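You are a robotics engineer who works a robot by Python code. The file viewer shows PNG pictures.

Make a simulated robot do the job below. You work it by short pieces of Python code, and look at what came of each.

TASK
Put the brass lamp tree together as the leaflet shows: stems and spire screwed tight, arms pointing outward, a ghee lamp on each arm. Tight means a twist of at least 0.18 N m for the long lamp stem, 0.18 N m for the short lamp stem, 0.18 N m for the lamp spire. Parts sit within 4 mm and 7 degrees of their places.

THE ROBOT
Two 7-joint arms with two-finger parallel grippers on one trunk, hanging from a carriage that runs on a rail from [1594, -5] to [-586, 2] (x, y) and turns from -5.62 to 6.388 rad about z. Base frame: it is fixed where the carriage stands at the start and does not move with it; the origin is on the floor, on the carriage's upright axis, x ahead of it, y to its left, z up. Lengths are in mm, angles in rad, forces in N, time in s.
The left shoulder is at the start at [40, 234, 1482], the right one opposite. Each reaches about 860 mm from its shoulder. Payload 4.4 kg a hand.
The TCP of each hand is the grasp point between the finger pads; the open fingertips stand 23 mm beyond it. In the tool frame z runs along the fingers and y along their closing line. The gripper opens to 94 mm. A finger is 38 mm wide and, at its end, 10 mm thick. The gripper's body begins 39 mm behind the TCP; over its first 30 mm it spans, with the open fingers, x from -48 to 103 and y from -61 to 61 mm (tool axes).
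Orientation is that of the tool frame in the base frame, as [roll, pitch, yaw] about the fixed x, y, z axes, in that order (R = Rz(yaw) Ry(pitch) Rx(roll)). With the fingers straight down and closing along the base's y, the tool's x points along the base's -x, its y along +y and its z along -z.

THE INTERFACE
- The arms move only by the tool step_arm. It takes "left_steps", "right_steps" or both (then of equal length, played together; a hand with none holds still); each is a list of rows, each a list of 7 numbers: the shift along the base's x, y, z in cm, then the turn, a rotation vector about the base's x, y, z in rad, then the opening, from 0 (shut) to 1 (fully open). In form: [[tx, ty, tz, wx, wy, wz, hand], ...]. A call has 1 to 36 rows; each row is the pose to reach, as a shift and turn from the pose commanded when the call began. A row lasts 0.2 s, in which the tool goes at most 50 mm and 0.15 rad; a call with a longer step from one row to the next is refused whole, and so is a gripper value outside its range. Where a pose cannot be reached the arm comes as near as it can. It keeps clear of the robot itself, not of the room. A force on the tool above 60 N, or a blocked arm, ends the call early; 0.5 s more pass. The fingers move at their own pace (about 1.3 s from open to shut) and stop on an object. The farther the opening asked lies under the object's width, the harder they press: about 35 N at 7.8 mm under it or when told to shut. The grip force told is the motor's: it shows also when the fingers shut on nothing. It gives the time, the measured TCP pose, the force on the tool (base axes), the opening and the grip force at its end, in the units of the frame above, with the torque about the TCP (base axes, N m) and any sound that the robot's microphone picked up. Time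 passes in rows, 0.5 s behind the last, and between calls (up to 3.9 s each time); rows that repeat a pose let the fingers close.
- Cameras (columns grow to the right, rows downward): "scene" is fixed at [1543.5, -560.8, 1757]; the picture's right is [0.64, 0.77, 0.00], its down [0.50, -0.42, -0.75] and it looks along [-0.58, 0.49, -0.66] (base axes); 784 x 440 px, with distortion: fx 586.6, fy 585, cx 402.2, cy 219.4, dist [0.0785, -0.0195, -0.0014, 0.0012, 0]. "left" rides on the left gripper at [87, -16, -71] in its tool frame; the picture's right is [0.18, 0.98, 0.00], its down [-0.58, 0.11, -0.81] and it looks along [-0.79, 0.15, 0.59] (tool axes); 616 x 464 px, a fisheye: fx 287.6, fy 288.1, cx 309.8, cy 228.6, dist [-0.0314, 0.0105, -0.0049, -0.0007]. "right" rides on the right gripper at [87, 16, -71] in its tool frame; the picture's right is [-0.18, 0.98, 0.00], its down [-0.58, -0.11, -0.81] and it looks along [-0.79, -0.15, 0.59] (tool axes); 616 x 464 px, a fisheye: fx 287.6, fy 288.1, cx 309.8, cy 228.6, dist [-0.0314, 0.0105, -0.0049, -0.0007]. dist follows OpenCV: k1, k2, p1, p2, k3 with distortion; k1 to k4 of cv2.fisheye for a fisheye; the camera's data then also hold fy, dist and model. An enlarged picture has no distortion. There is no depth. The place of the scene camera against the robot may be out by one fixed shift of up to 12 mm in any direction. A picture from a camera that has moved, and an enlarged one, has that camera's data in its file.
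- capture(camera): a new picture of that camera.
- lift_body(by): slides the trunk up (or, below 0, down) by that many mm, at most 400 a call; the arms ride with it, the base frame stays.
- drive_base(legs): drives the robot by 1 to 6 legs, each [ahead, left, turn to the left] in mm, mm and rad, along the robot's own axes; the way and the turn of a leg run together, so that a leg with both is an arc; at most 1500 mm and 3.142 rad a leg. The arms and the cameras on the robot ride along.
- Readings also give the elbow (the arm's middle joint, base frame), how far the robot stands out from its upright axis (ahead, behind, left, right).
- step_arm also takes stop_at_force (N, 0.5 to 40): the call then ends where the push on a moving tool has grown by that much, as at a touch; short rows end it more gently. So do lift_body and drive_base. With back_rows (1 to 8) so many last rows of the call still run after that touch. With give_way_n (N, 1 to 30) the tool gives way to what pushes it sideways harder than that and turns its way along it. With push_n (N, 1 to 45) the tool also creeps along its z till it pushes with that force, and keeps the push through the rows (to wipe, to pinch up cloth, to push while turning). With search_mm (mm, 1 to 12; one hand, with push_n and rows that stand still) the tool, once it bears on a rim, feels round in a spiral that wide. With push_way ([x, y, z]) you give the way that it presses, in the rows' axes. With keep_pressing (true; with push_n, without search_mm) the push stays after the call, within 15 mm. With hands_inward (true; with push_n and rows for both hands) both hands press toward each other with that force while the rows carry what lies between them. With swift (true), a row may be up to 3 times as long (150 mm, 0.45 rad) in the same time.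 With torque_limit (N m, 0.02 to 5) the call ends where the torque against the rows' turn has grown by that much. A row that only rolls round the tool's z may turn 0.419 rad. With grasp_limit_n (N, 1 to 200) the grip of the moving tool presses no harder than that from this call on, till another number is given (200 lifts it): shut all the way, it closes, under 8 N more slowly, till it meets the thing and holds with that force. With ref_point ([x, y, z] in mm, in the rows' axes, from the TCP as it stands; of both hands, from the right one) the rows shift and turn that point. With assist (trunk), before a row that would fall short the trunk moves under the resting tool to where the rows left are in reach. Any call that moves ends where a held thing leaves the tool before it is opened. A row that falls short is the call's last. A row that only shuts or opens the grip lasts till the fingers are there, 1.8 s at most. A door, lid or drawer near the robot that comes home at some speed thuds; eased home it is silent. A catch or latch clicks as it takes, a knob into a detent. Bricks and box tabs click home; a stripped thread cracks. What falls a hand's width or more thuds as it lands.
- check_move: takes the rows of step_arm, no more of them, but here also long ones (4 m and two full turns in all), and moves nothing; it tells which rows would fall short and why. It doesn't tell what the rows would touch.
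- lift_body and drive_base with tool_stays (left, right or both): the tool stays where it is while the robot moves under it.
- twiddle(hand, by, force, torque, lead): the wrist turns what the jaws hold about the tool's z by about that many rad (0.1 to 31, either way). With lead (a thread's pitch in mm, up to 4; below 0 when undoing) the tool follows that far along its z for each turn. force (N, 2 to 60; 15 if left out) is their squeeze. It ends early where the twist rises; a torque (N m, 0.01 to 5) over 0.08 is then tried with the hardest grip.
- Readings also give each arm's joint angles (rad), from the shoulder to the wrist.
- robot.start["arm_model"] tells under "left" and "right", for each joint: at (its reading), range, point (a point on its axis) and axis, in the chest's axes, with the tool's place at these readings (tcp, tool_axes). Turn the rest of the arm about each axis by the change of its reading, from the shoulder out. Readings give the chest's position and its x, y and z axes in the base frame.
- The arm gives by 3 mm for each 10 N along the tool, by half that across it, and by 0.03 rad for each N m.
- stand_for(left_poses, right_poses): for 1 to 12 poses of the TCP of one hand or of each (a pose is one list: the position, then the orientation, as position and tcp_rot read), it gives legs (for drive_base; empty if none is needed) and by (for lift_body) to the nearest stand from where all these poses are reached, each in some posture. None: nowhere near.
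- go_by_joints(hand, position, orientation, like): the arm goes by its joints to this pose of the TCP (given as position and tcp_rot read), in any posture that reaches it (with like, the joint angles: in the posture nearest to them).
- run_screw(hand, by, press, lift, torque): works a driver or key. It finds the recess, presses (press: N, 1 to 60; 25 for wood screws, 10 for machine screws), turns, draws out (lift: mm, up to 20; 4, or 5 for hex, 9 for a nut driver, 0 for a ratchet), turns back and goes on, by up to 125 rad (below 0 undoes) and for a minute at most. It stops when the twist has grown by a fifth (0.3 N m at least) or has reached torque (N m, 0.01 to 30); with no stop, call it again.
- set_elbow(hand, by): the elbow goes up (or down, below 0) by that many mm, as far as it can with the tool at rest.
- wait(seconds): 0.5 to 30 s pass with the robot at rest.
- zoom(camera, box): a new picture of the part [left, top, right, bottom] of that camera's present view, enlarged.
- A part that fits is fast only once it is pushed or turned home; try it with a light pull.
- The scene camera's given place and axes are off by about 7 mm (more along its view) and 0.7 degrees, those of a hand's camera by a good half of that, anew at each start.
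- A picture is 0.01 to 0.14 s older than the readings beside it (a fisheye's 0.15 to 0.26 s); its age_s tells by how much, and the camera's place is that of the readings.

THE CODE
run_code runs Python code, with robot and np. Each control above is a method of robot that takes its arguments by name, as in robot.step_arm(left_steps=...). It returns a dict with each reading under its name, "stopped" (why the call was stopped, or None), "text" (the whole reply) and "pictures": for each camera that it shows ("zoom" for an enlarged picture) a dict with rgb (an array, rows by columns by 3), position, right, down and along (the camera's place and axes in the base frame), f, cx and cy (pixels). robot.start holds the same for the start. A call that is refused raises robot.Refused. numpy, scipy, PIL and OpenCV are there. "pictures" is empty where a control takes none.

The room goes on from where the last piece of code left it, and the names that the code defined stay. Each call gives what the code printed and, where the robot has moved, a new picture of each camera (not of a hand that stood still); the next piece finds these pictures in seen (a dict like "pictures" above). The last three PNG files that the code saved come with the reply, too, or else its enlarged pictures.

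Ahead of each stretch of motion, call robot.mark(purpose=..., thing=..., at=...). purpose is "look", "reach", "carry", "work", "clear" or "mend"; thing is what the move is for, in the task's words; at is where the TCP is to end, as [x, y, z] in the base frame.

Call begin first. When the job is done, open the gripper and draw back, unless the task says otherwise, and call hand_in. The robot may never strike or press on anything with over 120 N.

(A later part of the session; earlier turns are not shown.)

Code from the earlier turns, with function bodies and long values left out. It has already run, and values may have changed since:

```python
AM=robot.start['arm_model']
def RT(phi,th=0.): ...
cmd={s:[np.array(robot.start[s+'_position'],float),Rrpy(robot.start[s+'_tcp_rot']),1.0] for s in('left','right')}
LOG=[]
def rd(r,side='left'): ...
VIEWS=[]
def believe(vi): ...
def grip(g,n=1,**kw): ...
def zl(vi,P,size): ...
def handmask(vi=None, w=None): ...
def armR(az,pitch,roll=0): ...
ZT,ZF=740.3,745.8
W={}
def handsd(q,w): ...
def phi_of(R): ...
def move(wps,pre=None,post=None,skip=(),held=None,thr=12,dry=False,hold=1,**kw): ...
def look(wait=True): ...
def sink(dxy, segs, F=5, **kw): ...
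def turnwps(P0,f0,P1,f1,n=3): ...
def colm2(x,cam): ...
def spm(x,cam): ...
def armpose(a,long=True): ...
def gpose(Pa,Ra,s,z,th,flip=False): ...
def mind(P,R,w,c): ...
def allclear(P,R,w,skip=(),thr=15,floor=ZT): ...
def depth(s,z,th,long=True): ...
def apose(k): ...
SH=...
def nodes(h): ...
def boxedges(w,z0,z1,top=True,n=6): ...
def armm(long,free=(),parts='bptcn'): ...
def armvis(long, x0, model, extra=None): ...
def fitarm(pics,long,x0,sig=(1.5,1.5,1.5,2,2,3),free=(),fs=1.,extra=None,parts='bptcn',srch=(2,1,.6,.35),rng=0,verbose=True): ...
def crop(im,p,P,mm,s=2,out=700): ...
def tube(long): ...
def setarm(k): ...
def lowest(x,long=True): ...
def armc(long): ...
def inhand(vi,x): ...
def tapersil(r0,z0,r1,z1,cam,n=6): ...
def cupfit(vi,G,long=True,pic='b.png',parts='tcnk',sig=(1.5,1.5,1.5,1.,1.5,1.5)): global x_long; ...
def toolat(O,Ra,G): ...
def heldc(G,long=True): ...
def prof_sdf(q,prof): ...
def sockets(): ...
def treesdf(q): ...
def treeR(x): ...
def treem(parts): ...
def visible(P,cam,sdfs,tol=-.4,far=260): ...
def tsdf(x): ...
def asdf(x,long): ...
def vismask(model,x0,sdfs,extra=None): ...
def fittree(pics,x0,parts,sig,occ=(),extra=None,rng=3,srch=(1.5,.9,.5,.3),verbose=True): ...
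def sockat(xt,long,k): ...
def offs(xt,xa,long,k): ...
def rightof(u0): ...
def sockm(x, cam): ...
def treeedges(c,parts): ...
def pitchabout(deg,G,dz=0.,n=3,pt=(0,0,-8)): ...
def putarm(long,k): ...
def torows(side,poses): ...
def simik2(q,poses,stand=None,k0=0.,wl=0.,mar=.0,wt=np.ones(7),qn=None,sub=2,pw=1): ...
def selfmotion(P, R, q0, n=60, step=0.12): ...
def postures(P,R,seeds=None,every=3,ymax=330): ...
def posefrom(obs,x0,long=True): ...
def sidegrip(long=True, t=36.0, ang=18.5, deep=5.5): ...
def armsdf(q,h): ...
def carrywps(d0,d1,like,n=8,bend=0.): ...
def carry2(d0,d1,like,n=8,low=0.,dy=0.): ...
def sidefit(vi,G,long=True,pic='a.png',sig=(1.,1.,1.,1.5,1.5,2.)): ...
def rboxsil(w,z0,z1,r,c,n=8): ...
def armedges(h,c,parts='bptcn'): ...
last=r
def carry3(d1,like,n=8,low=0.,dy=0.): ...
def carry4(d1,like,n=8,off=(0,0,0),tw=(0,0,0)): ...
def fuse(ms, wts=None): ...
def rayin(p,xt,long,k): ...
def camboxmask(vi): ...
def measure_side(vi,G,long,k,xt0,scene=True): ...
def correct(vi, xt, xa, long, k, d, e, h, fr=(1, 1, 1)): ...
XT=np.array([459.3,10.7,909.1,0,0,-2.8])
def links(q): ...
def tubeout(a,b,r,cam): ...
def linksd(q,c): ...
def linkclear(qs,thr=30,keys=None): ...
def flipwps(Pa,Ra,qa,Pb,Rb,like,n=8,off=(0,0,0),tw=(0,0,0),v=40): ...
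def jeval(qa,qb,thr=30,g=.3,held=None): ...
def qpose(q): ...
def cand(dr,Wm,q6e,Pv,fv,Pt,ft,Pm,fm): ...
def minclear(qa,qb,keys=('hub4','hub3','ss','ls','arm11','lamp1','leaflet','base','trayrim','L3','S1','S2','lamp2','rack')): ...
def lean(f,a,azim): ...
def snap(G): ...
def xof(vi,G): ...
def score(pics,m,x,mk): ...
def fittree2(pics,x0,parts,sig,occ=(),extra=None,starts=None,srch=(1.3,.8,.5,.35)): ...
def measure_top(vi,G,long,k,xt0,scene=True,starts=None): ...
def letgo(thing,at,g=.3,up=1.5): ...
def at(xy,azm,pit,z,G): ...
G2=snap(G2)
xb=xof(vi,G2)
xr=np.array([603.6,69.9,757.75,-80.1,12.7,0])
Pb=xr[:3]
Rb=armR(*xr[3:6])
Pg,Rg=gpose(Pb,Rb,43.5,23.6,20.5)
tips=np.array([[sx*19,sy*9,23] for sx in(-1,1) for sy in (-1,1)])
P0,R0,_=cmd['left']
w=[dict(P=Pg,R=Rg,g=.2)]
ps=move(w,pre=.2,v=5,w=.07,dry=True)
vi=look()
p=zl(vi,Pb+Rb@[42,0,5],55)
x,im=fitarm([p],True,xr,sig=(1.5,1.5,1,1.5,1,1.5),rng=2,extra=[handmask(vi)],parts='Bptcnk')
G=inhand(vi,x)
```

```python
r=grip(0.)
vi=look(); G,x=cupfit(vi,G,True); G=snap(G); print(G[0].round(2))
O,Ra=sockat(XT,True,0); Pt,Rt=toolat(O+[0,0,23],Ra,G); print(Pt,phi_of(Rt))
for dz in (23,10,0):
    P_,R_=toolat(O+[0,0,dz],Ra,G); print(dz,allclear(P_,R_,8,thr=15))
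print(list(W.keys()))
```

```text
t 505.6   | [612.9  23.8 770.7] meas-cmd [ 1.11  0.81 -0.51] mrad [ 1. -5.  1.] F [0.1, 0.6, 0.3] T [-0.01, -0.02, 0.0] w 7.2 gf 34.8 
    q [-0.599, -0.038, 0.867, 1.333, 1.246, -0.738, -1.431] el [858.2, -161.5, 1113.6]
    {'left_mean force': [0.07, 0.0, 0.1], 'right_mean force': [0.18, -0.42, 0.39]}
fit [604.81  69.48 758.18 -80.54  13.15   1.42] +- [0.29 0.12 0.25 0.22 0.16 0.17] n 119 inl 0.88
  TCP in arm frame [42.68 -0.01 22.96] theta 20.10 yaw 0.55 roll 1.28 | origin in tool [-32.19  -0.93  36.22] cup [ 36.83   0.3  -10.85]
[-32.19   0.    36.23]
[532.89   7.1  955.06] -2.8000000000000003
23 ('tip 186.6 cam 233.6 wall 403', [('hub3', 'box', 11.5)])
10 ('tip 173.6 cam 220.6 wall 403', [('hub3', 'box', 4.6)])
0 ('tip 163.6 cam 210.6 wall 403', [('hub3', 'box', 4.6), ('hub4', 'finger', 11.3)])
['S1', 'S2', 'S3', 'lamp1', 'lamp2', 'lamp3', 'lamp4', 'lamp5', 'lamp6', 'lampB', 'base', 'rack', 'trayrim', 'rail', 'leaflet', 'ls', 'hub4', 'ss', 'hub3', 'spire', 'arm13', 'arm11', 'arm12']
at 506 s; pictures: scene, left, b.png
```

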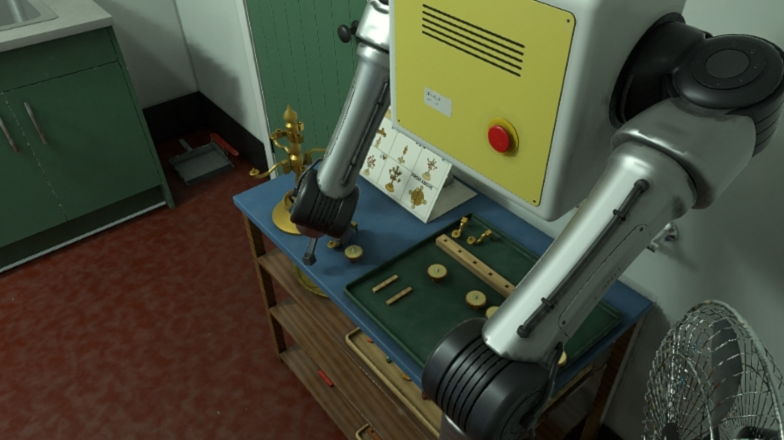

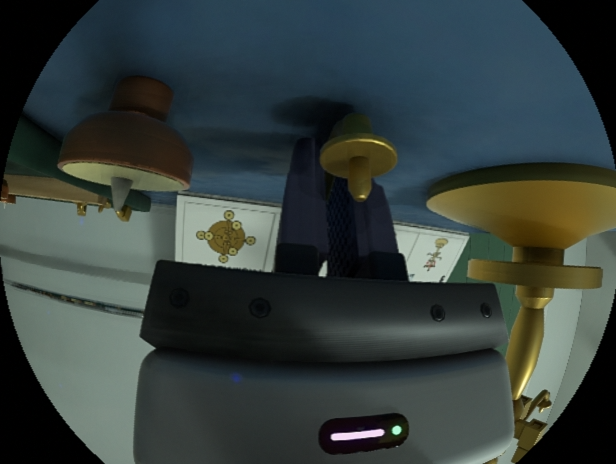

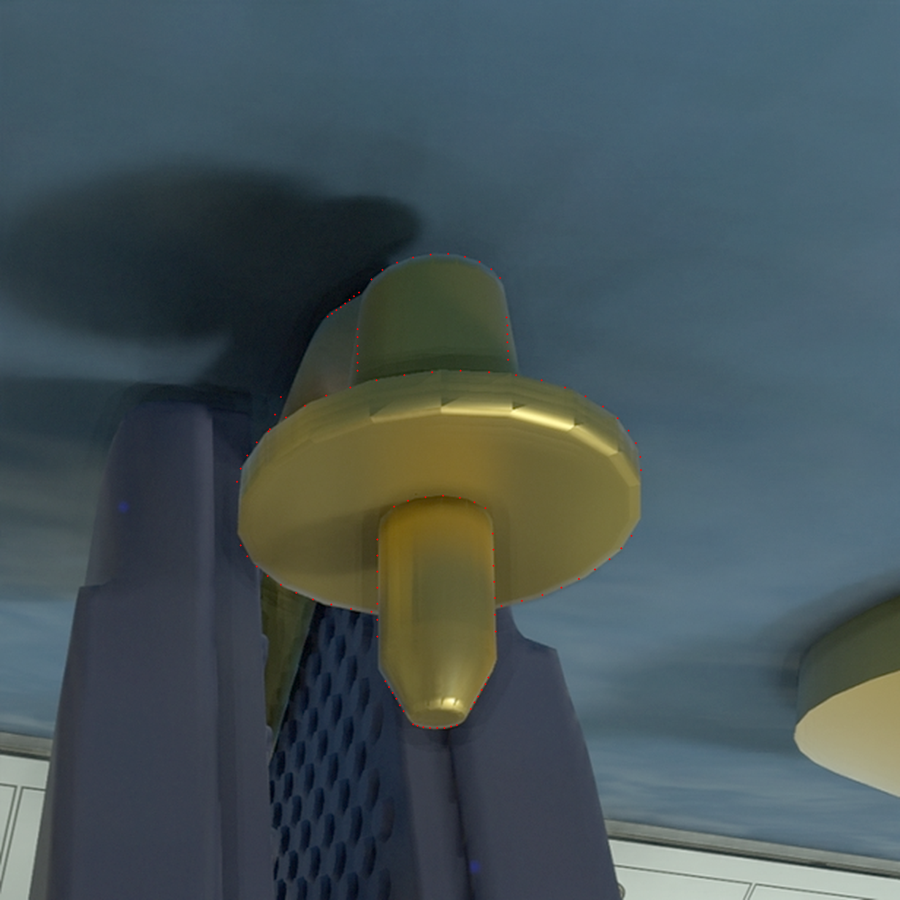

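```python
P0,R0,_=cmd['left']
w=[dict(P=P0+[0,0,10],R=R0,v=7,b=5),dict(P=np.array([612,15,860.]),R=RT(-50,27),v=26,b=40),dict(P=Pt+[45,-2,4],R=Rt,v=26,b=25),dict(P=Pt,R=Rt,v=12)]
ps=move(w,held=heldc(G),dry=True,thr=15)
```

```text
clearances: [('hub4', 'held', 4.5, 17), ('floor', 'held', 5.5, 0), ('floor', 'finger', 6.5, 0), ('ss', 'held', 10.8, 17), ('hub3', 'box', 11.5, 17)] rows 18
at 506 s; pictures: scene
```

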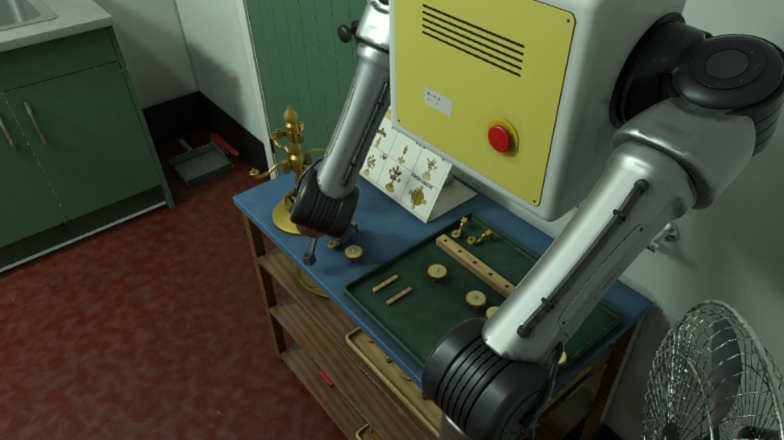

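```python
qs=simik2(last['left_joint angles'],ps); print(qs[::3].round(2)); print(qs[-1].round(2)); linkclear(qs)
print(AM['left']['range'])
```

```text
[[-0.61 -0.05  0.87  1.36  1.23 -0.74 -1.41]
 [-0.64 -0.12  0.9   1.54  1.03 -0.74 -1.08]
 [-0.58 -0.27  1.05  1.82  0.63 -0.9  -0.53]
 [-0.46 -0.33  1.21  1.98  0.39 -1.11 -0.15]
 [-0.33 -0.31  1.32  2.09  0.2  -1.35  0.17]
 [-0.31 -0.23  1.35  2.05  0.18 -1.41  0.21]]
[-0.3  -0.18  1.35  2.01  0.19 -1.42  0.21]
  links: [] elbow y max -71.0 q2 min -0.33
[[-1.15192, 2.96706], [-0.40143, 2.56563], [-2.56563, 2.56563], [0.03491, 2.51327], [-2.86234, 2.86234], [-2.00713, 2.00713], [-3.00197, 3.00197]]
at 506 s; pictures: none, as the robot has not moved
```

```python
robot.mark(purpose='carry',thing='long lamp arm',at=[float(v) for v in np.round(Pt-[0,0,23])])
r=move(w,held=heldc(G),thr=15)
vi=look(); d,e,G2,xt,xa,ds=measure_top(vi,G,True,0,XT); print(d,e,ds,xt)
```

```text
clearances: [('hub4', 'held', 4.5, 17), ('floor', 'held', 5.5, 0), ('floor', 'finger', 6.5, 0), ('ss', 'held', 10.8, 17), ('hub3', 'box', 11.5, 17)] rows 18
t 508.7 STOP: stopped in row 8 (left hand): the held thing left the tool; the commanded pose is now the measured one | [608.9  17.  849.9] meas-cmd [0. 0. 0.] mrad [0. 0. 0.] F [1.0, -0.1, -0.3] T [0.01, -0.04, -0.02] w 0.1 gf 27.2 
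    q [-0.766, -0.11, 0.789, 1.756, 0.712, -0.703, -0.407] el [888.5, -211.2, 1148.8]
fit [582.28  50.88 833.77 -53.61   8.39  -0.85] +- [0.42 0.36 0.45 0.4  0.31 0.27] n 60 inl 0.72
  TCP in arm frame [41.4   1.05 22.84] theta 19.20 yaw -0.18 roll -1.58 | origin in tool [-31.59   1.81  35.15] cup [ 38.16   0.99 -10.85]
fit [458.6   11.33 908.78  -0.3   -0.15  -2.8 ] +- [0.31 0.2  0.13 0.07 0.07 0.3 ] n 199 inl 0.67
   scores [0.68, 0.68, 0.68, 0.68, 0.67, 0.67, 0.67, 0.67, 0.63, 0.57, 0.49]
  peg tip - socket (radial, sideways, height) [ 90.32  49.25 -92.19] yaw/pitch/roll [-50.99   8.72   0.76]
numpy/_core/fromnumeric.py:3860: RuntimeWarning: Mean of empty slice.
  return _methods._mean(a, axis=axis, dtype=dtype,
numpy/_core/_methods.py:144: RuntimeWarning: invalid value encountered in scalar divide
  ret = ret.dtype.type(ret / rcount)
fit [583.62  48.9  835.31 -53.8    8.39   0.7 ] +- [1.  1.  0.5 0.3 0.3 0.3] n 0 inl nan
  peg tip - socket (radial, sideways, height) [ 89.    45.95 -92.05] yaw/pitch/roll [-51.36   8.39   0.72]
  scene - hand: across -3.55 (dir [0.44 0.9 ]), up -0.04
[ 90.32  49.25 -92.19] [-50.99   8.72   0.76] [ 89.    45.95 -92.05] [458.6   11.33 908.78  -0.3   -0.15  -2.8 ]
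at 509 s; pictures: scene, left, a.png
```

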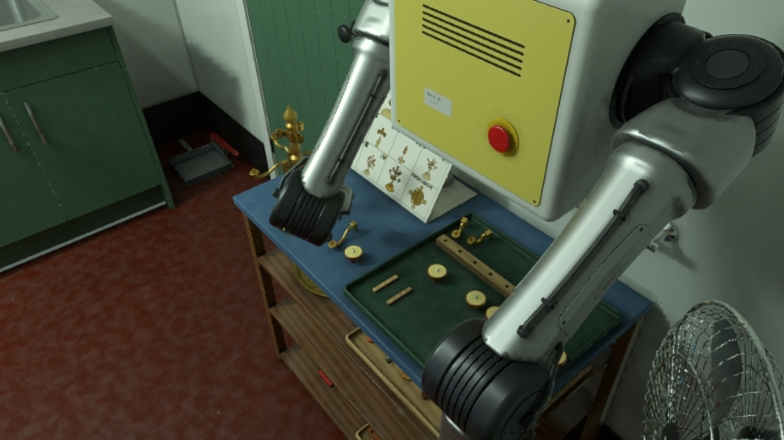

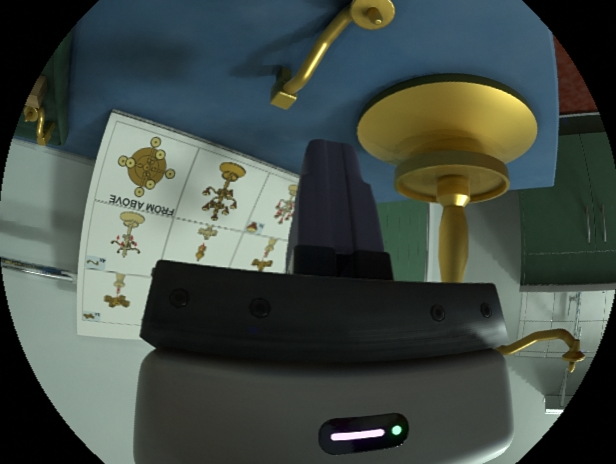

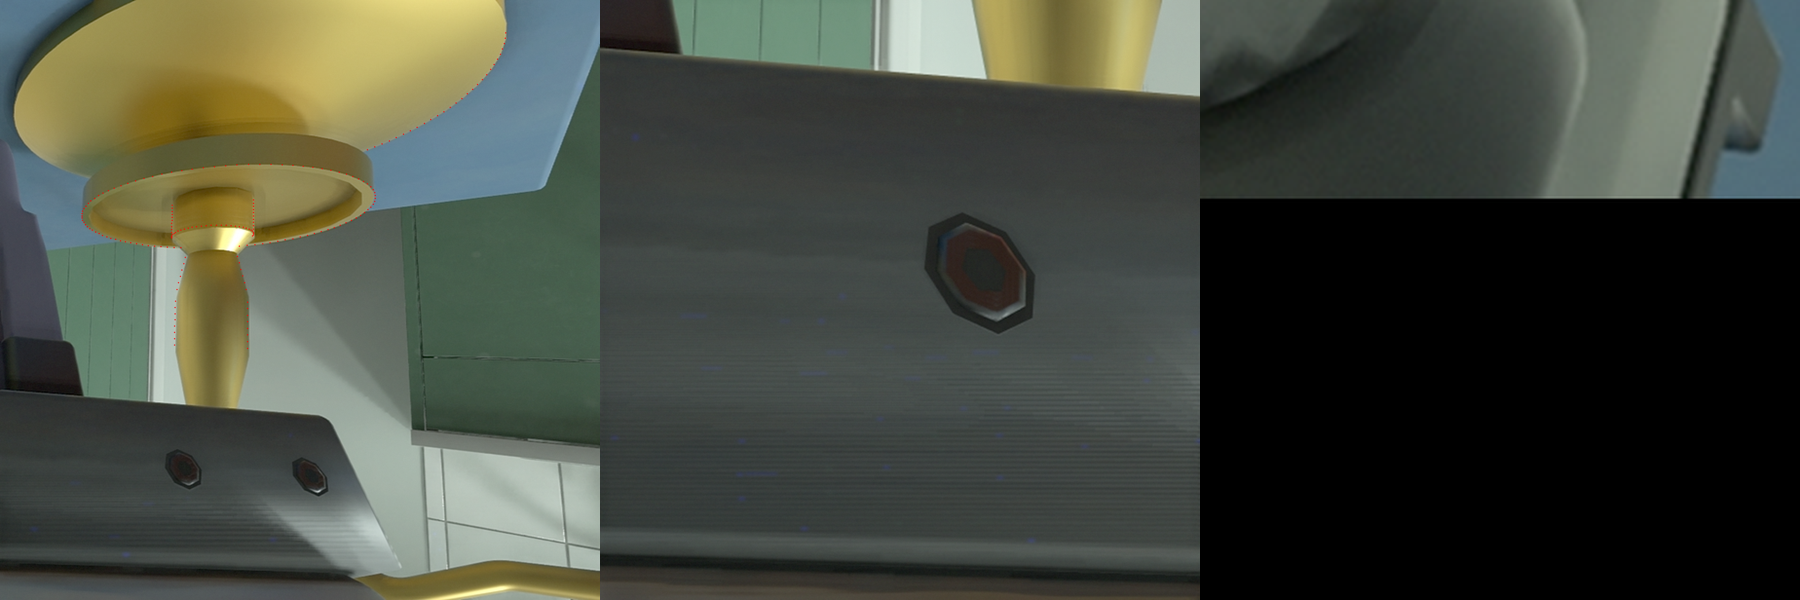

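```python
print(r['text'])
x_long=True
p=zl(vi,Pb+Rb@[42,0,5],60); x,im=fitarm([p],True,[604.8,69.5,757.9,-80.5,12.8,0],sig=(3,3,1,3,1,1.5),rng=6,extra=[handmask(vi)],parts='Bptcnk')
im[0].resize((900,900)).save('b.png'); print(lowest(x))
for L in LOG[-60:]:
    if L['left_gripper_force']>20 and L['left_gripper_width']<14: print(round(L['t']),L['left_gripper_width'],end=' | ')
```

```text
t: 508.7
left_position: [608.9, 17.0, 849.9]
left_tcp_rot: [-3.129, 0.482, -0.934]
left_force: [1.0, -0.1, -0.3]
left_torque: [0.01, -0.04, -0.02]
left_gripper_width: 0.1
left_gripper_force: 27.2
left_joint angles: [-0.766, -0.11, 0.789, 1.756, 0.712, -0.703, -0.407]
left_elbow: [888.5, -211.2, 1148.8]
right_position: [1216.1, -218.9, 810.9]
right_tcp_rot: [3.141, 0.873, -0.129]
right_force: [-0.3, 0.6, -0.4]
right_torque: [-0.03, 0.02, 0.02]
right_gripper_width: 93.9
right_gripper_force: 0.1
right_joint angles: [-1.105, -0.014, 0.023, 1.34, -1.655, 0.881, 0.311]
right_elbow: [1334.9, -280.4, 1238.0]
left joints allow a turn about the tool's z of: [5.585, -0.349]
trunk travel left (down, up): [-572.0, 198.0]
robot x, y, heading: [1100.6, -0.7, 1.583]
stands out: [274.0, 346.0, 533.0, 293.0]
chest position: [1100.3, -2.5, 1434.3]
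chest axes: [[-0.0127, 0.9999, 0.0001], [-0.9999, -0.0127, -0.0001], [-0.0001, -0.0001, 1.0]]
stopped in row 8 (left hand): the held thing left the tool; the commanded pose is now the measured one
fit [604.4   71.44 756.93 -81.22  13.09  -0.43] +- [0.15 0.17 0.2  0.13 0.14 0.29] n 198 inl 0.66
(np.float64(739.38), np.float64(738.88))
410 7.4 | 412 0.3 | 414 0.3 | 414 0.3 | 425 10.2 | 426 10.1 | 427 10.1 | 429 10.1 | 429 10.1 | 434 10.2 | 434 10.2 | 436 10.2 | 436 10.2 | 440 10.2 | 440 10.2 | 456 7.4 | 458 7.3 | 460 7.3 | 461 7.3 | 464 7.3 | 465 7.3 | 471 7.3 | 472 7.3 | 473 7.3 | 474 7.3 | 478 7.3 | 479 7.3 | 491 7.7 | 491 7.6 | 498 7.6 | 498 7.6 | 500 7.6 | 501 7.6 | 506 7.2 | 506 7.2 | 509 0.1 | 509 0.1 |
at 509 s; pictures: b.png
```

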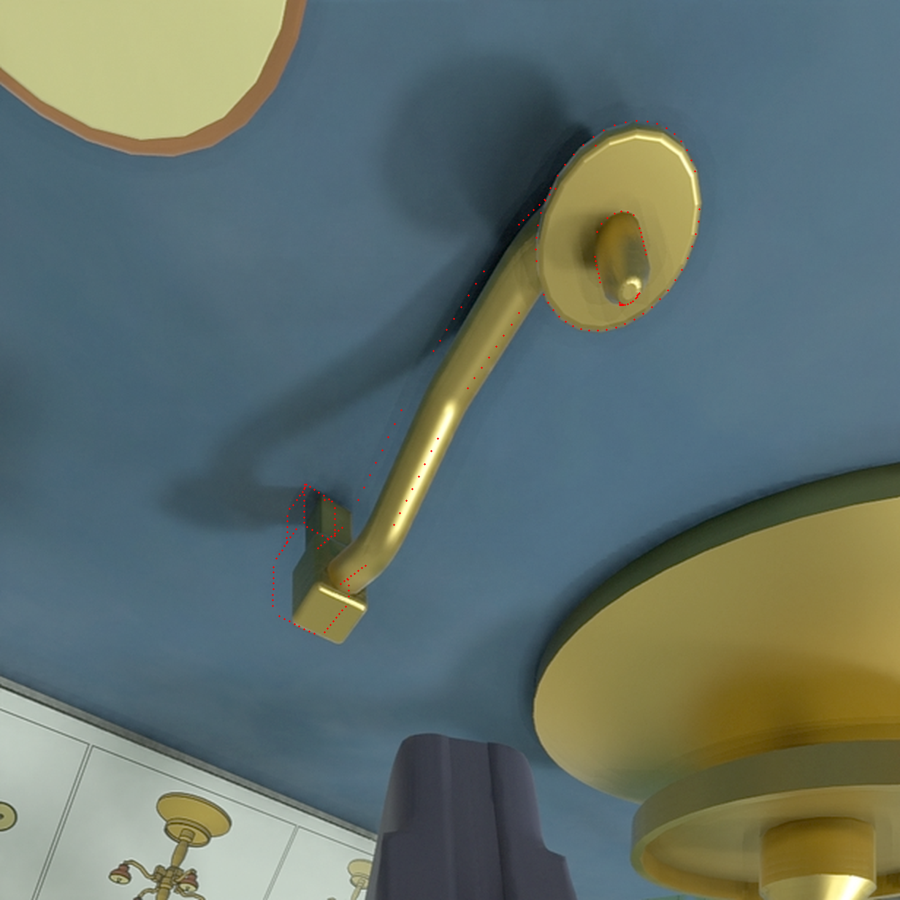

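```python
x,im=fitarm([p],True,[600.5,70.5,757.9,-78,12.8,0],sig=(3,3,1,3,1,1.5),rng=3,extra=[handmask(vi)],parts='Bptcnk')
im[0].resize((900,900)).save('b.png'); print(lowest(x)); xL3=x.copy()
print(SH[True]); print(tube(True)[::4].round(1))
for L in LOG[:-60]:
    if L['left_gripper_force']>20 and L['left_gripper_width']<14: print(round(L['t']),L['left_gripper_width'],end=' | ')
```

```text
fit [599.9   70.64 757.01 -77.96  13.18   0.19] +- [0.13 0.17 0.18 0.1  0.14 0.22] n 218 inl 0.82
(np.float64(739.47), np.float64(738.85))
{'hb': 6.15, 'Hb': 15.2, 'hp': 4.0, 'Lp': 17.25, 'S': 81.0, 'Zc': 20.656961543861673, 'rc': 10.5, 'tc': 2.022265586370705, 'rt': 3.97, 'rp': 3.0, 'Hp': 10.903493692356792, 's0': 5.0, 'z0': 9.4, 's1': 20.424116836053397, 'z1': 15.090417425737789, 's2': 44.053621446732336, 'z2': 3.0274095906306524, 's3': 65.60484937621669, 'z3': 0.7899800912906496, 's4': 77.17992050513043, 'z4': 6.634967790785213, 'Hq': 7.960713324932387, 'rq': 1.3942779595421941, 'rk': 4.051003236885867, 'zk': 6.874302684170471, 'Ls': 14.85, 'ht': 2.6, 'hB': 6.27, 'HB': 15.35, 'rB': 1.0}
[[ 5.   9.4]
 [77.2  6.6]]
378 7.2 | 379 7.1 | 382 7.1 | 383 7.1 | 386 7.1 | 386 7.1 | 389 7.1 | 390 7.1 | 391 7.2 | 391 7.1 | 392 7.2 | 393 7.1 | 394 7.1 | 395 7.1 | 395 7.1 | 396 7.1 | 397 7.1 | 398 7.1 |
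at 509 s; pictures: b.png
```

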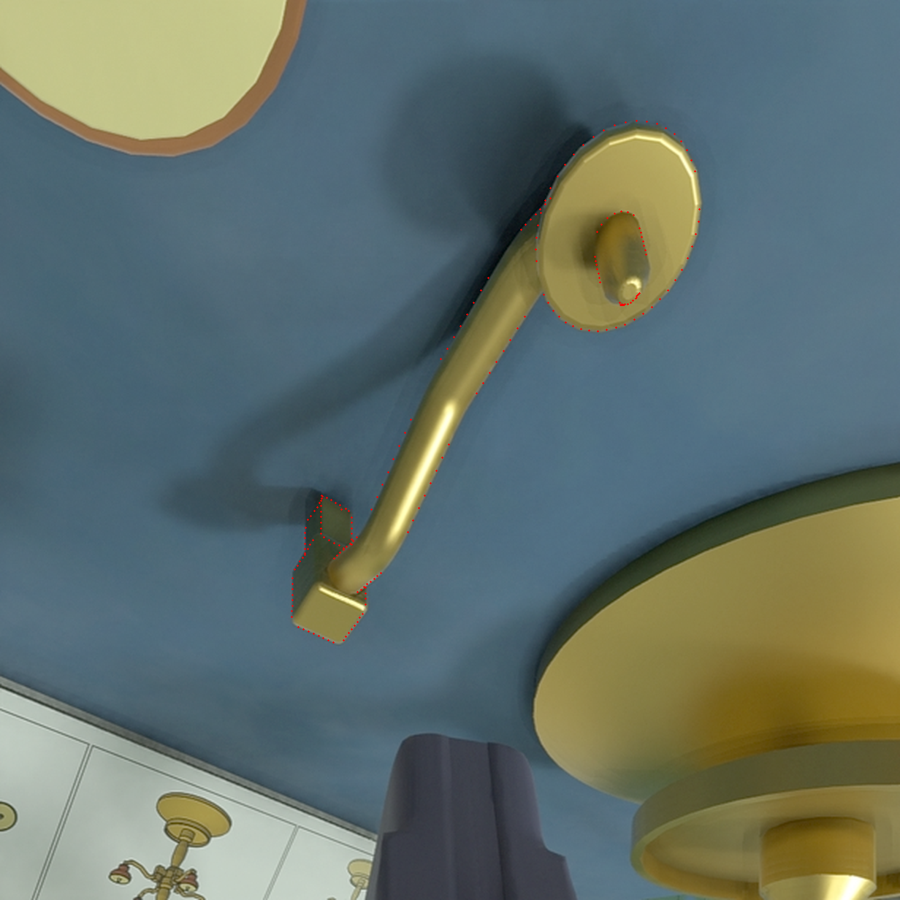

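```python
xr=np.array([599.9,70.6,757.8,-78.0,12.7,0]); Pb=xr[:3]; Rb=armR(*xr[3:6])
O,Ra=sockat(XT,True,0); res=[]
cl=np.vstack([W[k] for k in('hub3','ss','spire','hub4')])
for th in range(14,46,2):
    for s in np.arange(28,50,1.5):
        Pg,Rg=gpose(Pb,Rb,s,20,th); lo=(tips@Rg.T+Pg)[:,2].min(); z=20+(ZT+1.2-lo)/Rb[2,2]
        m=99;mb=None
        for dz in(0,5,10,16,23):
            P_,R_=gpose(O+[0,0,dz],Ra,s,z,th)
            for part,d_ in handsd((cl-P_)@R_,8).items():
                if d_.min()<m: m=d_.min(); mb=part
        Pg,Rg=gpose(Pb,Rb,s,z,th); cam=(Pg+Rg@[97,-18,-80])[2]-23-ZT
        # finger vs block in arm frame
        Pa_,Ra_=gpose(np.zeros(3),np.eye(3),s,z,th); blk=np.array([[6.3,0,zz] for zz in np.linspace(0,15.3,8)]); q=(blk-Pa_)@Ra_; bd=np.max(np.c_[-19-q[:,0],q[:,2]-23],1).min()
        if m>3.3 and bd>1: res.append((th,s,round(z,1),round(m,1),mb,round(cam),round(bd,1),depth(s,z,th)))
best={}
for t in res:
    sc=np.mean(t[-1][1:4])
    if sc>best.get(t[0],(0,))[0]: best[t[0]]=(round(sc,1),t)
for k in best: print(best[k])
```

```text
(np.float64(3.4), (14, np.float64(47.5), np.float64(23.8), np.float64(3.3), 'box', 35, np.float64(15.2), [6.8, 4.7, 2.4, 3.2, 4.5]))
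(np.float64(4.1), (16, np.float64(46.0), np.float64(23.7), np.float64(3.9), 'box', 31, np.float64(12.6), [7.1, 5.3, 3.3, 3.7, 5.3]))
(np.float64(4.8), (18, np.float64(44.5), np.float64(23.5), np.float64(4.3), 'box', 27, np.float64(10.7), [7.3, 5.9, 4.3, 4.2, 6.2]))
(np.float64(5.5), (20, np.float64(43.0), np.float64(23.3), np.float64(4.8), 'box', 23, np.float64(9.0), [7.0, 6.5, 5.3, 4.8, 7.0]))
(np.float64(7.2), (22, np.float64(40.0), np.float64(22.8), np.float64(3.9), 'box', 18, np.float64(6.2), [5.2, 8.1, 7.2, 6.3, 8.5]))
(np.float64(8.2), (24, np.float64(38.5), np.float64(22.5), np.float64(4.5), 'box', 14, np.float64(4.7), [3.5, 8.7, 8.2, 7.6, 9.4]))
(np.float64(10.1), (26, np.float64(35.5), np.float64(21.9), np.float64(3.6), 'box', 10, np.float64(1.6), [1.5, 10.3, 10.1, 9.9, 10.9]))
(np.float64(10.1), (28, np.float64(35.5), np.float64(21.9), np.float64(5.7), 'box', 5, np.float64(1.6), [0.0, 9.9, 10.1, 10.3, 11.4]))
(np.float64(10.0), (30, np.float64(35.5), np.float64(21.8), np.float64(7.9), 'box', 1, np.float64(1.0), [-1.6, 9.3, 10.1, 10.6, 12.0]))
(np.float64(9.9), (32, np.float64(35.5), np.float64(21.7), np.float64(9.1), 'finger', -3, np.float64(1.2), [-3.2, 8.4, 10.2, 11.0, 12.5]))
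(np.float64(9.2), (34, np.float64(37.0), np.float64(22.0), np.float64(10.5), 'finger', -8, np.float64(1.5), [-4.6, 7.9, 9.2, 10.5, 12.6]))
(np.float64(9.1), (36, np.float64(37.0), np.float64(21.8), np.float64(10.8), 'finger', -12, np.float64(2.0), [-5.9, 7.0, 9.3, 10.9, 13.2]))
(np.float64(8.9), (38, np.float64(37.0), np.float64(21.6), np.float64(11.0), 'finger', -17, np.float64(1.3), [-6.3, 6.1, 9.4, 11.3, 13.9]))
(np.float64(8.8), (40, np.float64(37.0), np.float64(21.4), np.float64(11.2), 'finger', -21, np.float64(1.4), [-6.8, 5.1, 9.5, 11.8, 14.7]))
(np.float64(8.7), (42, np.float64(37.0), np.float64(21.1), np.float64(11.3), 'finger', -26, np.float64(1.9), [-7.1, 4.1, 9.6, 12.3, 15.4]))
(np.float64(9.1), (44, np.float64(35.5), np.float64(20.5), np.float64(10.1), 'finger', -30, np.float64(1.0), [-6.2, 2.6, 10.8, 13.8, 16.9]))
at 509 s; pictures: none, as the robot has not moved
```

```python
W['L3']=armc(True)@Rb.T+Pb
Pg,Rg=gpose(Pb,Rb,36.7,22.25,26); print(Pg,(tips@Rg.T+Pg)[:,2].round(2),depth(36.7,22.25,26)); print(allclear(Pg,Rg,20))
w=[dict(P=Pg+[2,-8,38],R=Rg,g=.24,v=16,b=15),dict(P=Pg+[0,-1,8],v=9,b=3),dict(P=Pg,v=3)]
ps=move(w,dry=True); qs=simik2(last['left_joint angles'],ps); print(qs[-1].round(2))
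robot.mark(purpose='mend',thing='long lamp arm',at=[float(v) for v in np.round(Pg)])
r=move(w,stop_at_force=5)
vi=look(); V=VIEWS[vi]; x_long=True
p=zl(vi,Pb+Rb@[42,0,5],55); x,im=fitarm([p],True,xr,sig=(1.5,1.5,1,1.5,1,1.5),rng=2,extra=[handmask(vi)],parts='Bptcnk')
im[0].resize((900,900)).save('b.png'); G=inhand(vi,x); print(lowest(x))
```

```text
[608.36  30.8  771.44] [765.37 765.37 741.61 741.61] [1.6, 9.4, 9.2, 9.0, 10.4]
('tip 1.3 cam 9.9 wall 510', [('L3', 'finger', 4.8), ('L3', 'body', 13.6)])
  clearances: [('floor', 'finger', 1.3, 11), ('L3', 'finger', 5.4, 9), ('floor', 'cam', 9.9, 11)] rows 12
[-0.74  0.14  0.54  1.3   1.73 -0.43 -1.56]
  clearances: [('floor', 'finger', 1.3, 11), ('L3', 'finger', 5.4, 9), ('floor', 'cam', 9.9, 11)] rows 12
t 513.1   | [609.5  30.4 771.6] meas-cmd [ 1.14 -0.4   0.16] mrad [ 2. -1. -4.] F [0.2, 0.5, 0.3] T [-0.03, 0.02, -0.02] w 22.9 gf 0.1 
    q [-0.728, 0.112, 0.576, 1.3, 1.695, -0.468, -1.56] el [809.7, -193.9, 1141.5]
fit [602.19  70.88 758.17 -78.01  12.99   0.17] +- [0.12 0.23 0.12 0.11 0.08 0.28] n 194 inl 0.8
  TCP in arm frame [37.03  0.03 23.16] theta 25.87 yaw -0.16 roll 0.16 | origin in tool [-23.21   0.07  36.99] cup [ 40.73  -0.1  -16.8 ]
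(np.float64(740.63), np.float64(740.23))
at 514 s; pictures: scene, left, b.png
```

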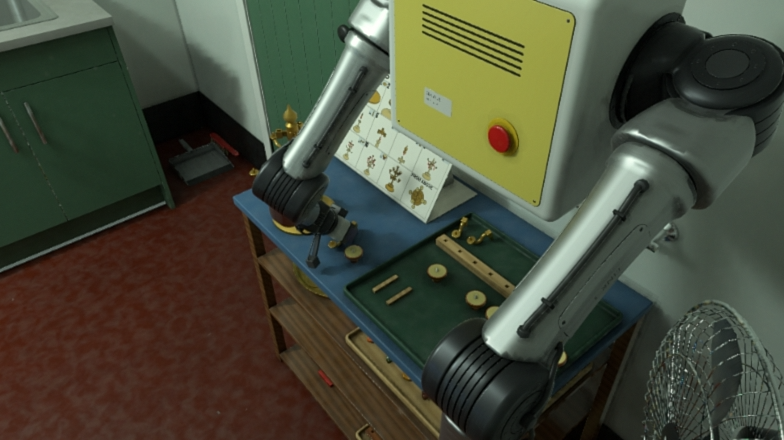

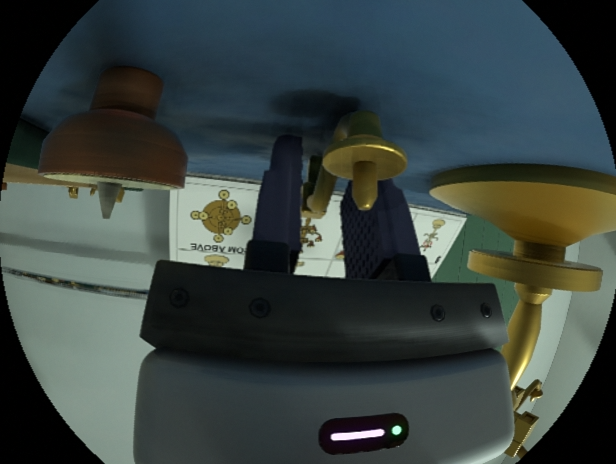

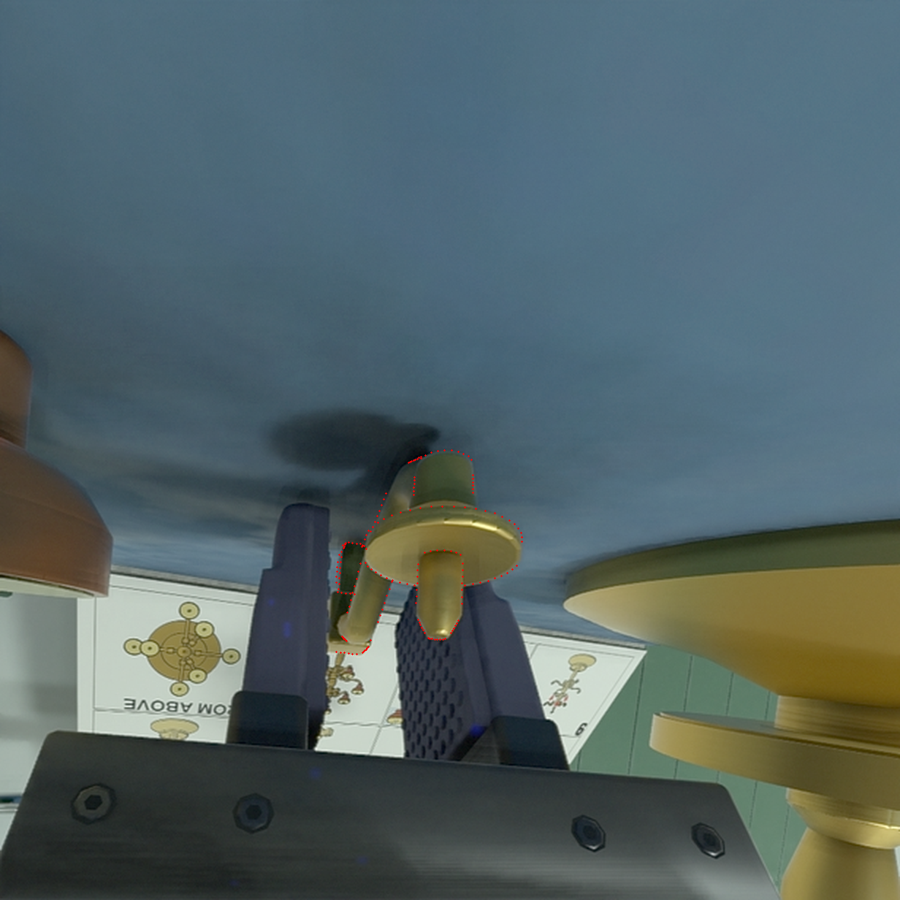

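```python
r=grip(0.); W.pop('L3',None)
vi=look(); G,x=cupfit(vi,G,True); G=snap(G); print(G[0].round(2))
O,Ra=sockat(XT,True,0); Pt,Rt=toolat(O+[0,0,23],Ra,G); print(Pt,phi_of(Rt))
for dz in (23,10,5,0):
    P_,R_=toolat(O+[0,0,dz],Ra,G); print(dz,allclear(P_,R_,8,thr=15))
P0,R0,_=cmd['left']
w=[dict(P=P0+[0,0,12],R=R0,v=4,b=5),dict(P=np.array([608,20,860.]),R=RT(-50,32),v=20,b=40),dict(P=Pt+[45,-2,4],R=Rt,v=24,b=25),dict(P=Pt,R=Rt,v=12)]
ps=move(w,held=heldc(G),dry=True,thr=15); qs=simik2(last['left_joint angles'],ps); print(qs[::3].round(2)); linkclear(qs)
```

```text
t 514.5   | [609.3  30.5 771.8] meas-cmd [ 0.94 -0.3   0.36] mrad [ 1.  1. -4.] F [0.1, -0.2, 0.5] T [-0.01, 0.0, -0.01] w 7.4 gf 34.8 
    q [-0.728, 0.112, 0.574, 1.302, 1.695, -0.468, -1.559] el [811.2, -194.8, 1141.9]
    {'left_mean force': [-0.08, 0.02, 0.18], 'right_mean force': [-0.02, 0.21, -0.44]}
fit [601.63  70.97 758.53 -77.58  13.28  -0.  ] +- [0.29 0.14 0.25 0.24 0.17 0.17] n 121 inl 0.83
  TCP in arm frame [37.19  0.2  23.05] theta 25.57 yaw -0.63 roll -0.12 | origin in tool [-23.6    0.66  36.84] cup [ 40.62  -0.28 -16.61]
[-23.6    0.    36.84]
[527.41   7.37 955.15] -2.8000000000000003
23 ('tip 185.9 cam 222.1 wall 403', [('hub3', 'box', 13.9)])
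10 ('tip 172.9 cam 209.1 wall 403', [('hub3', 'box', 4.8)])
5 ('tip 167.9 cam 204.1 wall 403', [('hub3', 'box', 4.8), ('hub4', 'finger', 13.9)])
0 ('tip 162.9 cam 199.1 wall 403', [('hub3', 'box', 4.8), ('hub4', 'finger', 9.4)])
  clearances: [('floor', 'held', 2.6, 0), ('hub4', 'held', 4.5, 18), ('floor', 'finger', 4.8, 0), ('ss', 'held', 10.8, 18), ('floor', 'cam', 13.4, 0), ('hub3', 'box', 13.9, 18)] rows 19
[[-0.74  0.12  0.57  1.32  1.68 -0.46 -1.53]
 [-0.78  0.13  0.54  1.39  1.62 -0.42 -1.41]
 [-0.83 -0.01  0.65  1.68  0.85 -0.47 -0.47]
 [-0.69 -0.23  0.93  1.91  0.49 -0.8  -0.08]
 [-0.54 -0.29  1.12  2.06  0.26 -1.11  0.25]
 [-0.46 -0.25  1.19  2.08  0.18 -1.26  0.39]
 [-0.45 -0.16  1.21  2.01  0.2  -1.27  0.38]]
  links: [] elbow y max -118.0 q2 min -0.29
at 515 s; pictures: scene, left, b.png
```

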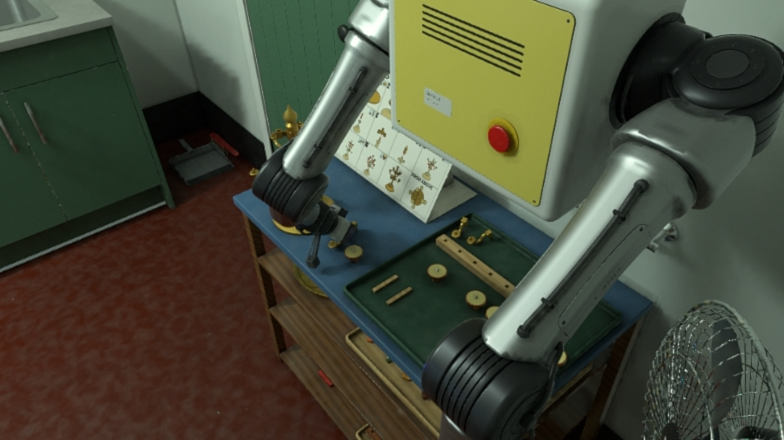

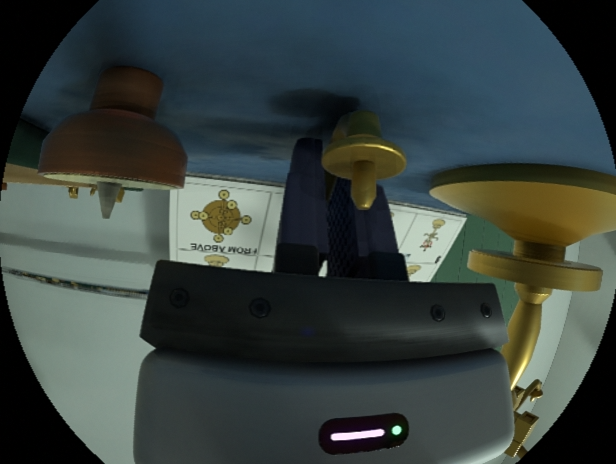

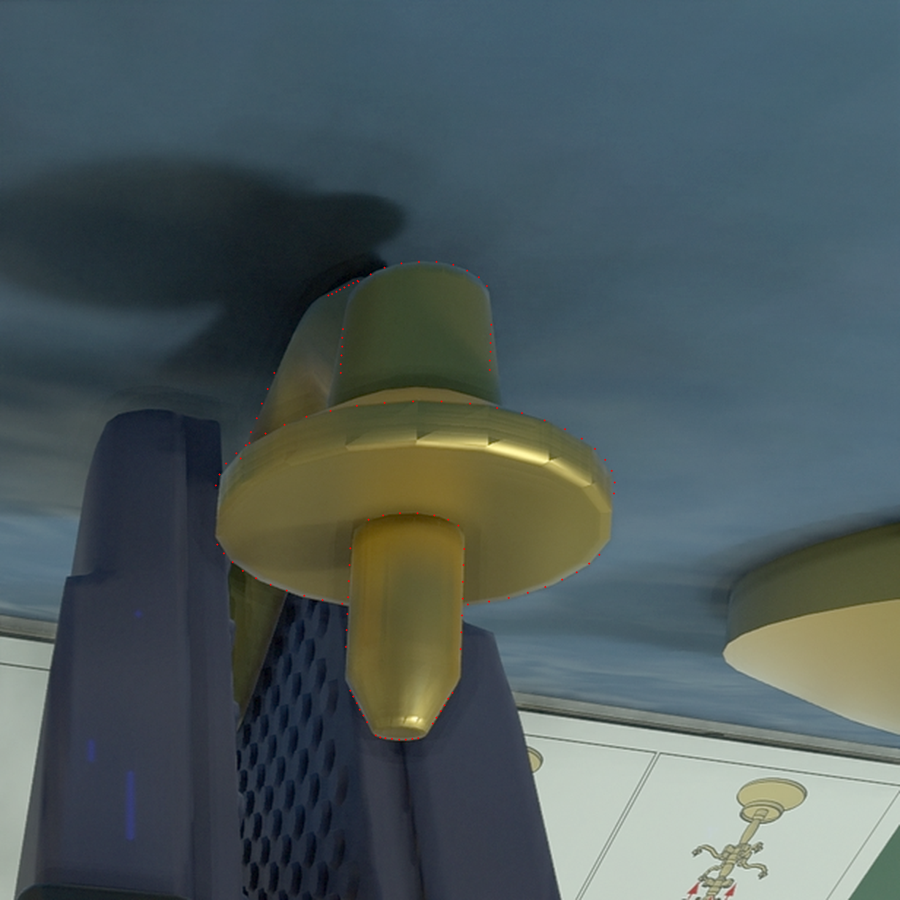

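```python
robot.mark(purpose='carry',thing='long lamp arm',at=[float(v) for v in np.round(Pt-[0,0,23])])
w=[dict(P=P0+[0,0,14],R=R0,v=3.5,b=5),dict(P=np.array([608,20,860.]),R=RT(-50,32),v=16,b=40),dict(P=Pt+[45,-2,4],R=Rt,v=22,b=25),dict(P=Pt,R=Rt,v=12)]
r=move(w,held=heldc(G),thr=15)
if not r['stopped']:
    vi=look(); d,e,G2,xt,xa,ds=measure_top(vi,G,True,0,XT); print(d,e,ds,xt)
```

```text
clearances: [('floor', 'held', 2.2, 0), ('floor', 'finger', 4.3, 0), ('hub4', 'held', 4.5, 20), ('ss', 'held', 10.8, 20), ('floor', 'cam', 13.0, 0), ('hub3', 'box', 13.9, 20)] rows 21
t 521.7   | [530.    7.2 954.7] meas-cmd [ 2.59 -0.17 -0.45] mrad [ 1.  1. -6.] F [0.1, 0.7, 0.2] T [-0.01, -0.04, 0.0] w 7.4 gf 34.7 
    q [0.571, -0.01, 2.217, 2.011, -0.106, -1.328, -0.852] el [843.8, 219.0, 1110.4]
fit [492.56   7.98 932.65  -2.61   0.24  -0.12] +- [0.13 0.27 0.26 0.22 0.18 0.16] n 121 inl 0.79
  TCP in arm frame [37.29  0.07 22.95] theta 25.41 yaw -0.44 roll -0.20 | origin in tool [-23.83   0.44  36.73] cup [ 40.53  -0.26 -16.54]
fit [458.1    9.87 909.6    0.18  -0.63  -2.88] +- [0.2  0.03 0.1  0.02 0.06 0.08] n 348 inl 0.68
   scores [0.6, 0.57, 0.57, 0.57, 0.56, 0.55, 0.53, 0.5, 0.41, 0.38, 0.32]
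  peg tip - socket (radial, sideways, height) [3.51 0.32 5.37] yaw/pitch/roll [-0.17  0.85 -0.14]
fit [494.65   8.3  933.33  -3.14   0.26   0.09] +- [0.61 0.41 0.43 0.25 0.24 0.27] n 85 inl 0.86
  peg tip - socket (radial, sideways, height) [ 3.55 -0.03  5.74] yaw/pitch/roll [0.37 0.24 0.1 ]
  scene - hand: across -0.30 (dir [0.42 0.91]), up 0.19
[3.51 0.32 5.37] [-0.17  0.85 -0.14] [ 3.55 -0.03  5.74] [458.1    9.87 909.6    0.18  -0.63  -2.88]
at 522 s; pictures: scene, left, a.png
```

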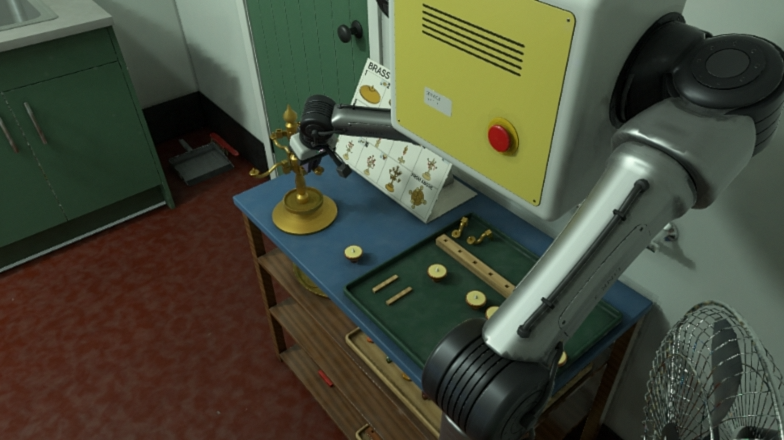

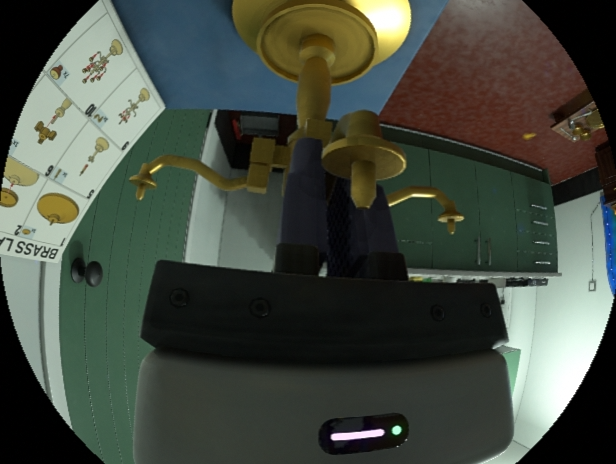

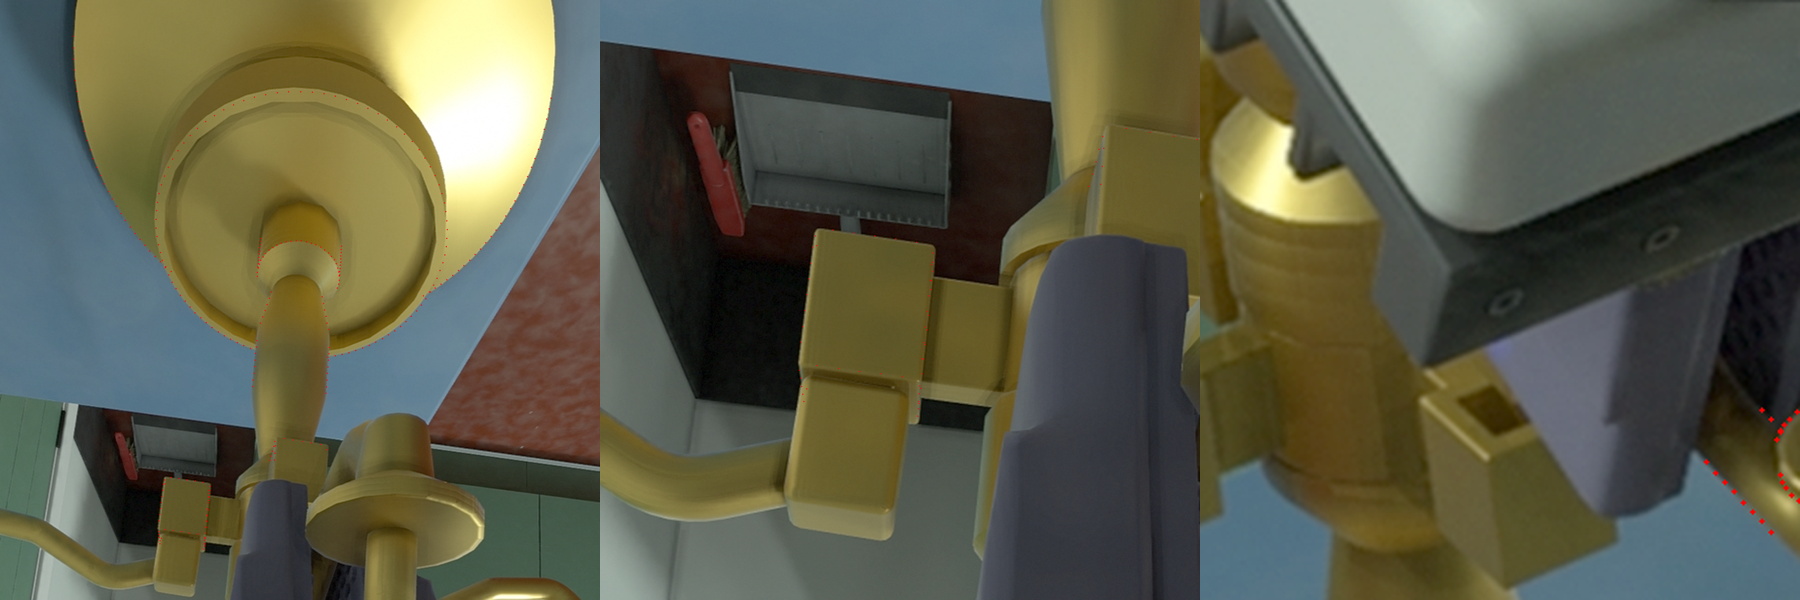

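```python
p0=rd(last)[0].copy(); dd=Ra@[-3.2,-.15,0]
r=sink([dd[0],dd[1],-1.5],[(2.5,1.2)],F=5)
vi=look(); print('moved',(rd(last)[0]-p0).round(2)); d,e,G2,xt,xa,ds=measure_top(vi,G,True,0,xt); print(d,e,ds,xt)
```

```text
t 523.6   | [525.5   7.8 952.4] meas-cmd [1.3  0.42 1.25] mrad [ 1.  1. -6.] F [0.5, -0.2, -1.7] T [0.01, -0.01, 0.01] w 7.4 gf 35.4 
    q [0.565, -0.005, 2.217, 1.995, -0.108, -1.318, -0.85] el [842.2, 217.3, 1109.4]
    went -2.3
moved [-4.7  0.9 -2.6]
fit [489.34   8.3  929.49  -2.58   0.26  -0.15] +- [0.13 0.28 0.25 0.22 0.18 0.15] n 121 inl 0.8
  TCP in arm frame [37.29  0.09 22.95] theta 25.42 yaw -0.47 roll -0.15 | origin in tool [-23.83   0.45  36.74] cup [ 40.53  -0.26 -16.55]
fit [457.99  10.12 910.14   0.1   -0.6   -2.91] +- [0.17 0.03 0.09 0.02 0.05 0.08] n 341 inl 0.67
   scores [0.61, 0.61, 0.61, 0.57, 0.57, 0.57, 0.57, 0.57, 0.48, 0.37, 0.37]
  peg tip - socket (radial, sideways, height) [0.34 0.23 1.72] yaw/pitch/roll [-0.14  0.85 -0.13]
fit [491.17   8.55 929.66  -3.14   0.28   0.01] +- [0.61 0.43 0.43 0.26 0.24 0.28] n 86 inl 0.8
  peg tip - socket (radial, sideways, height) [ 0.35 -0.21  2.06] yaw/pitch/roll [0.32 0.26 0.02]
  scene - hand: across -0.39 (dir [0.42 0.91]), up 0.17
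[0.34 0.23 1.72] [-0.14  0.85 -0.13] [ 0.35 -0.21  2.06] [457.99  10.12 910.14   0.1   -0.6   -2.91]
at 524 s; pictures: scene, left, a.png
```

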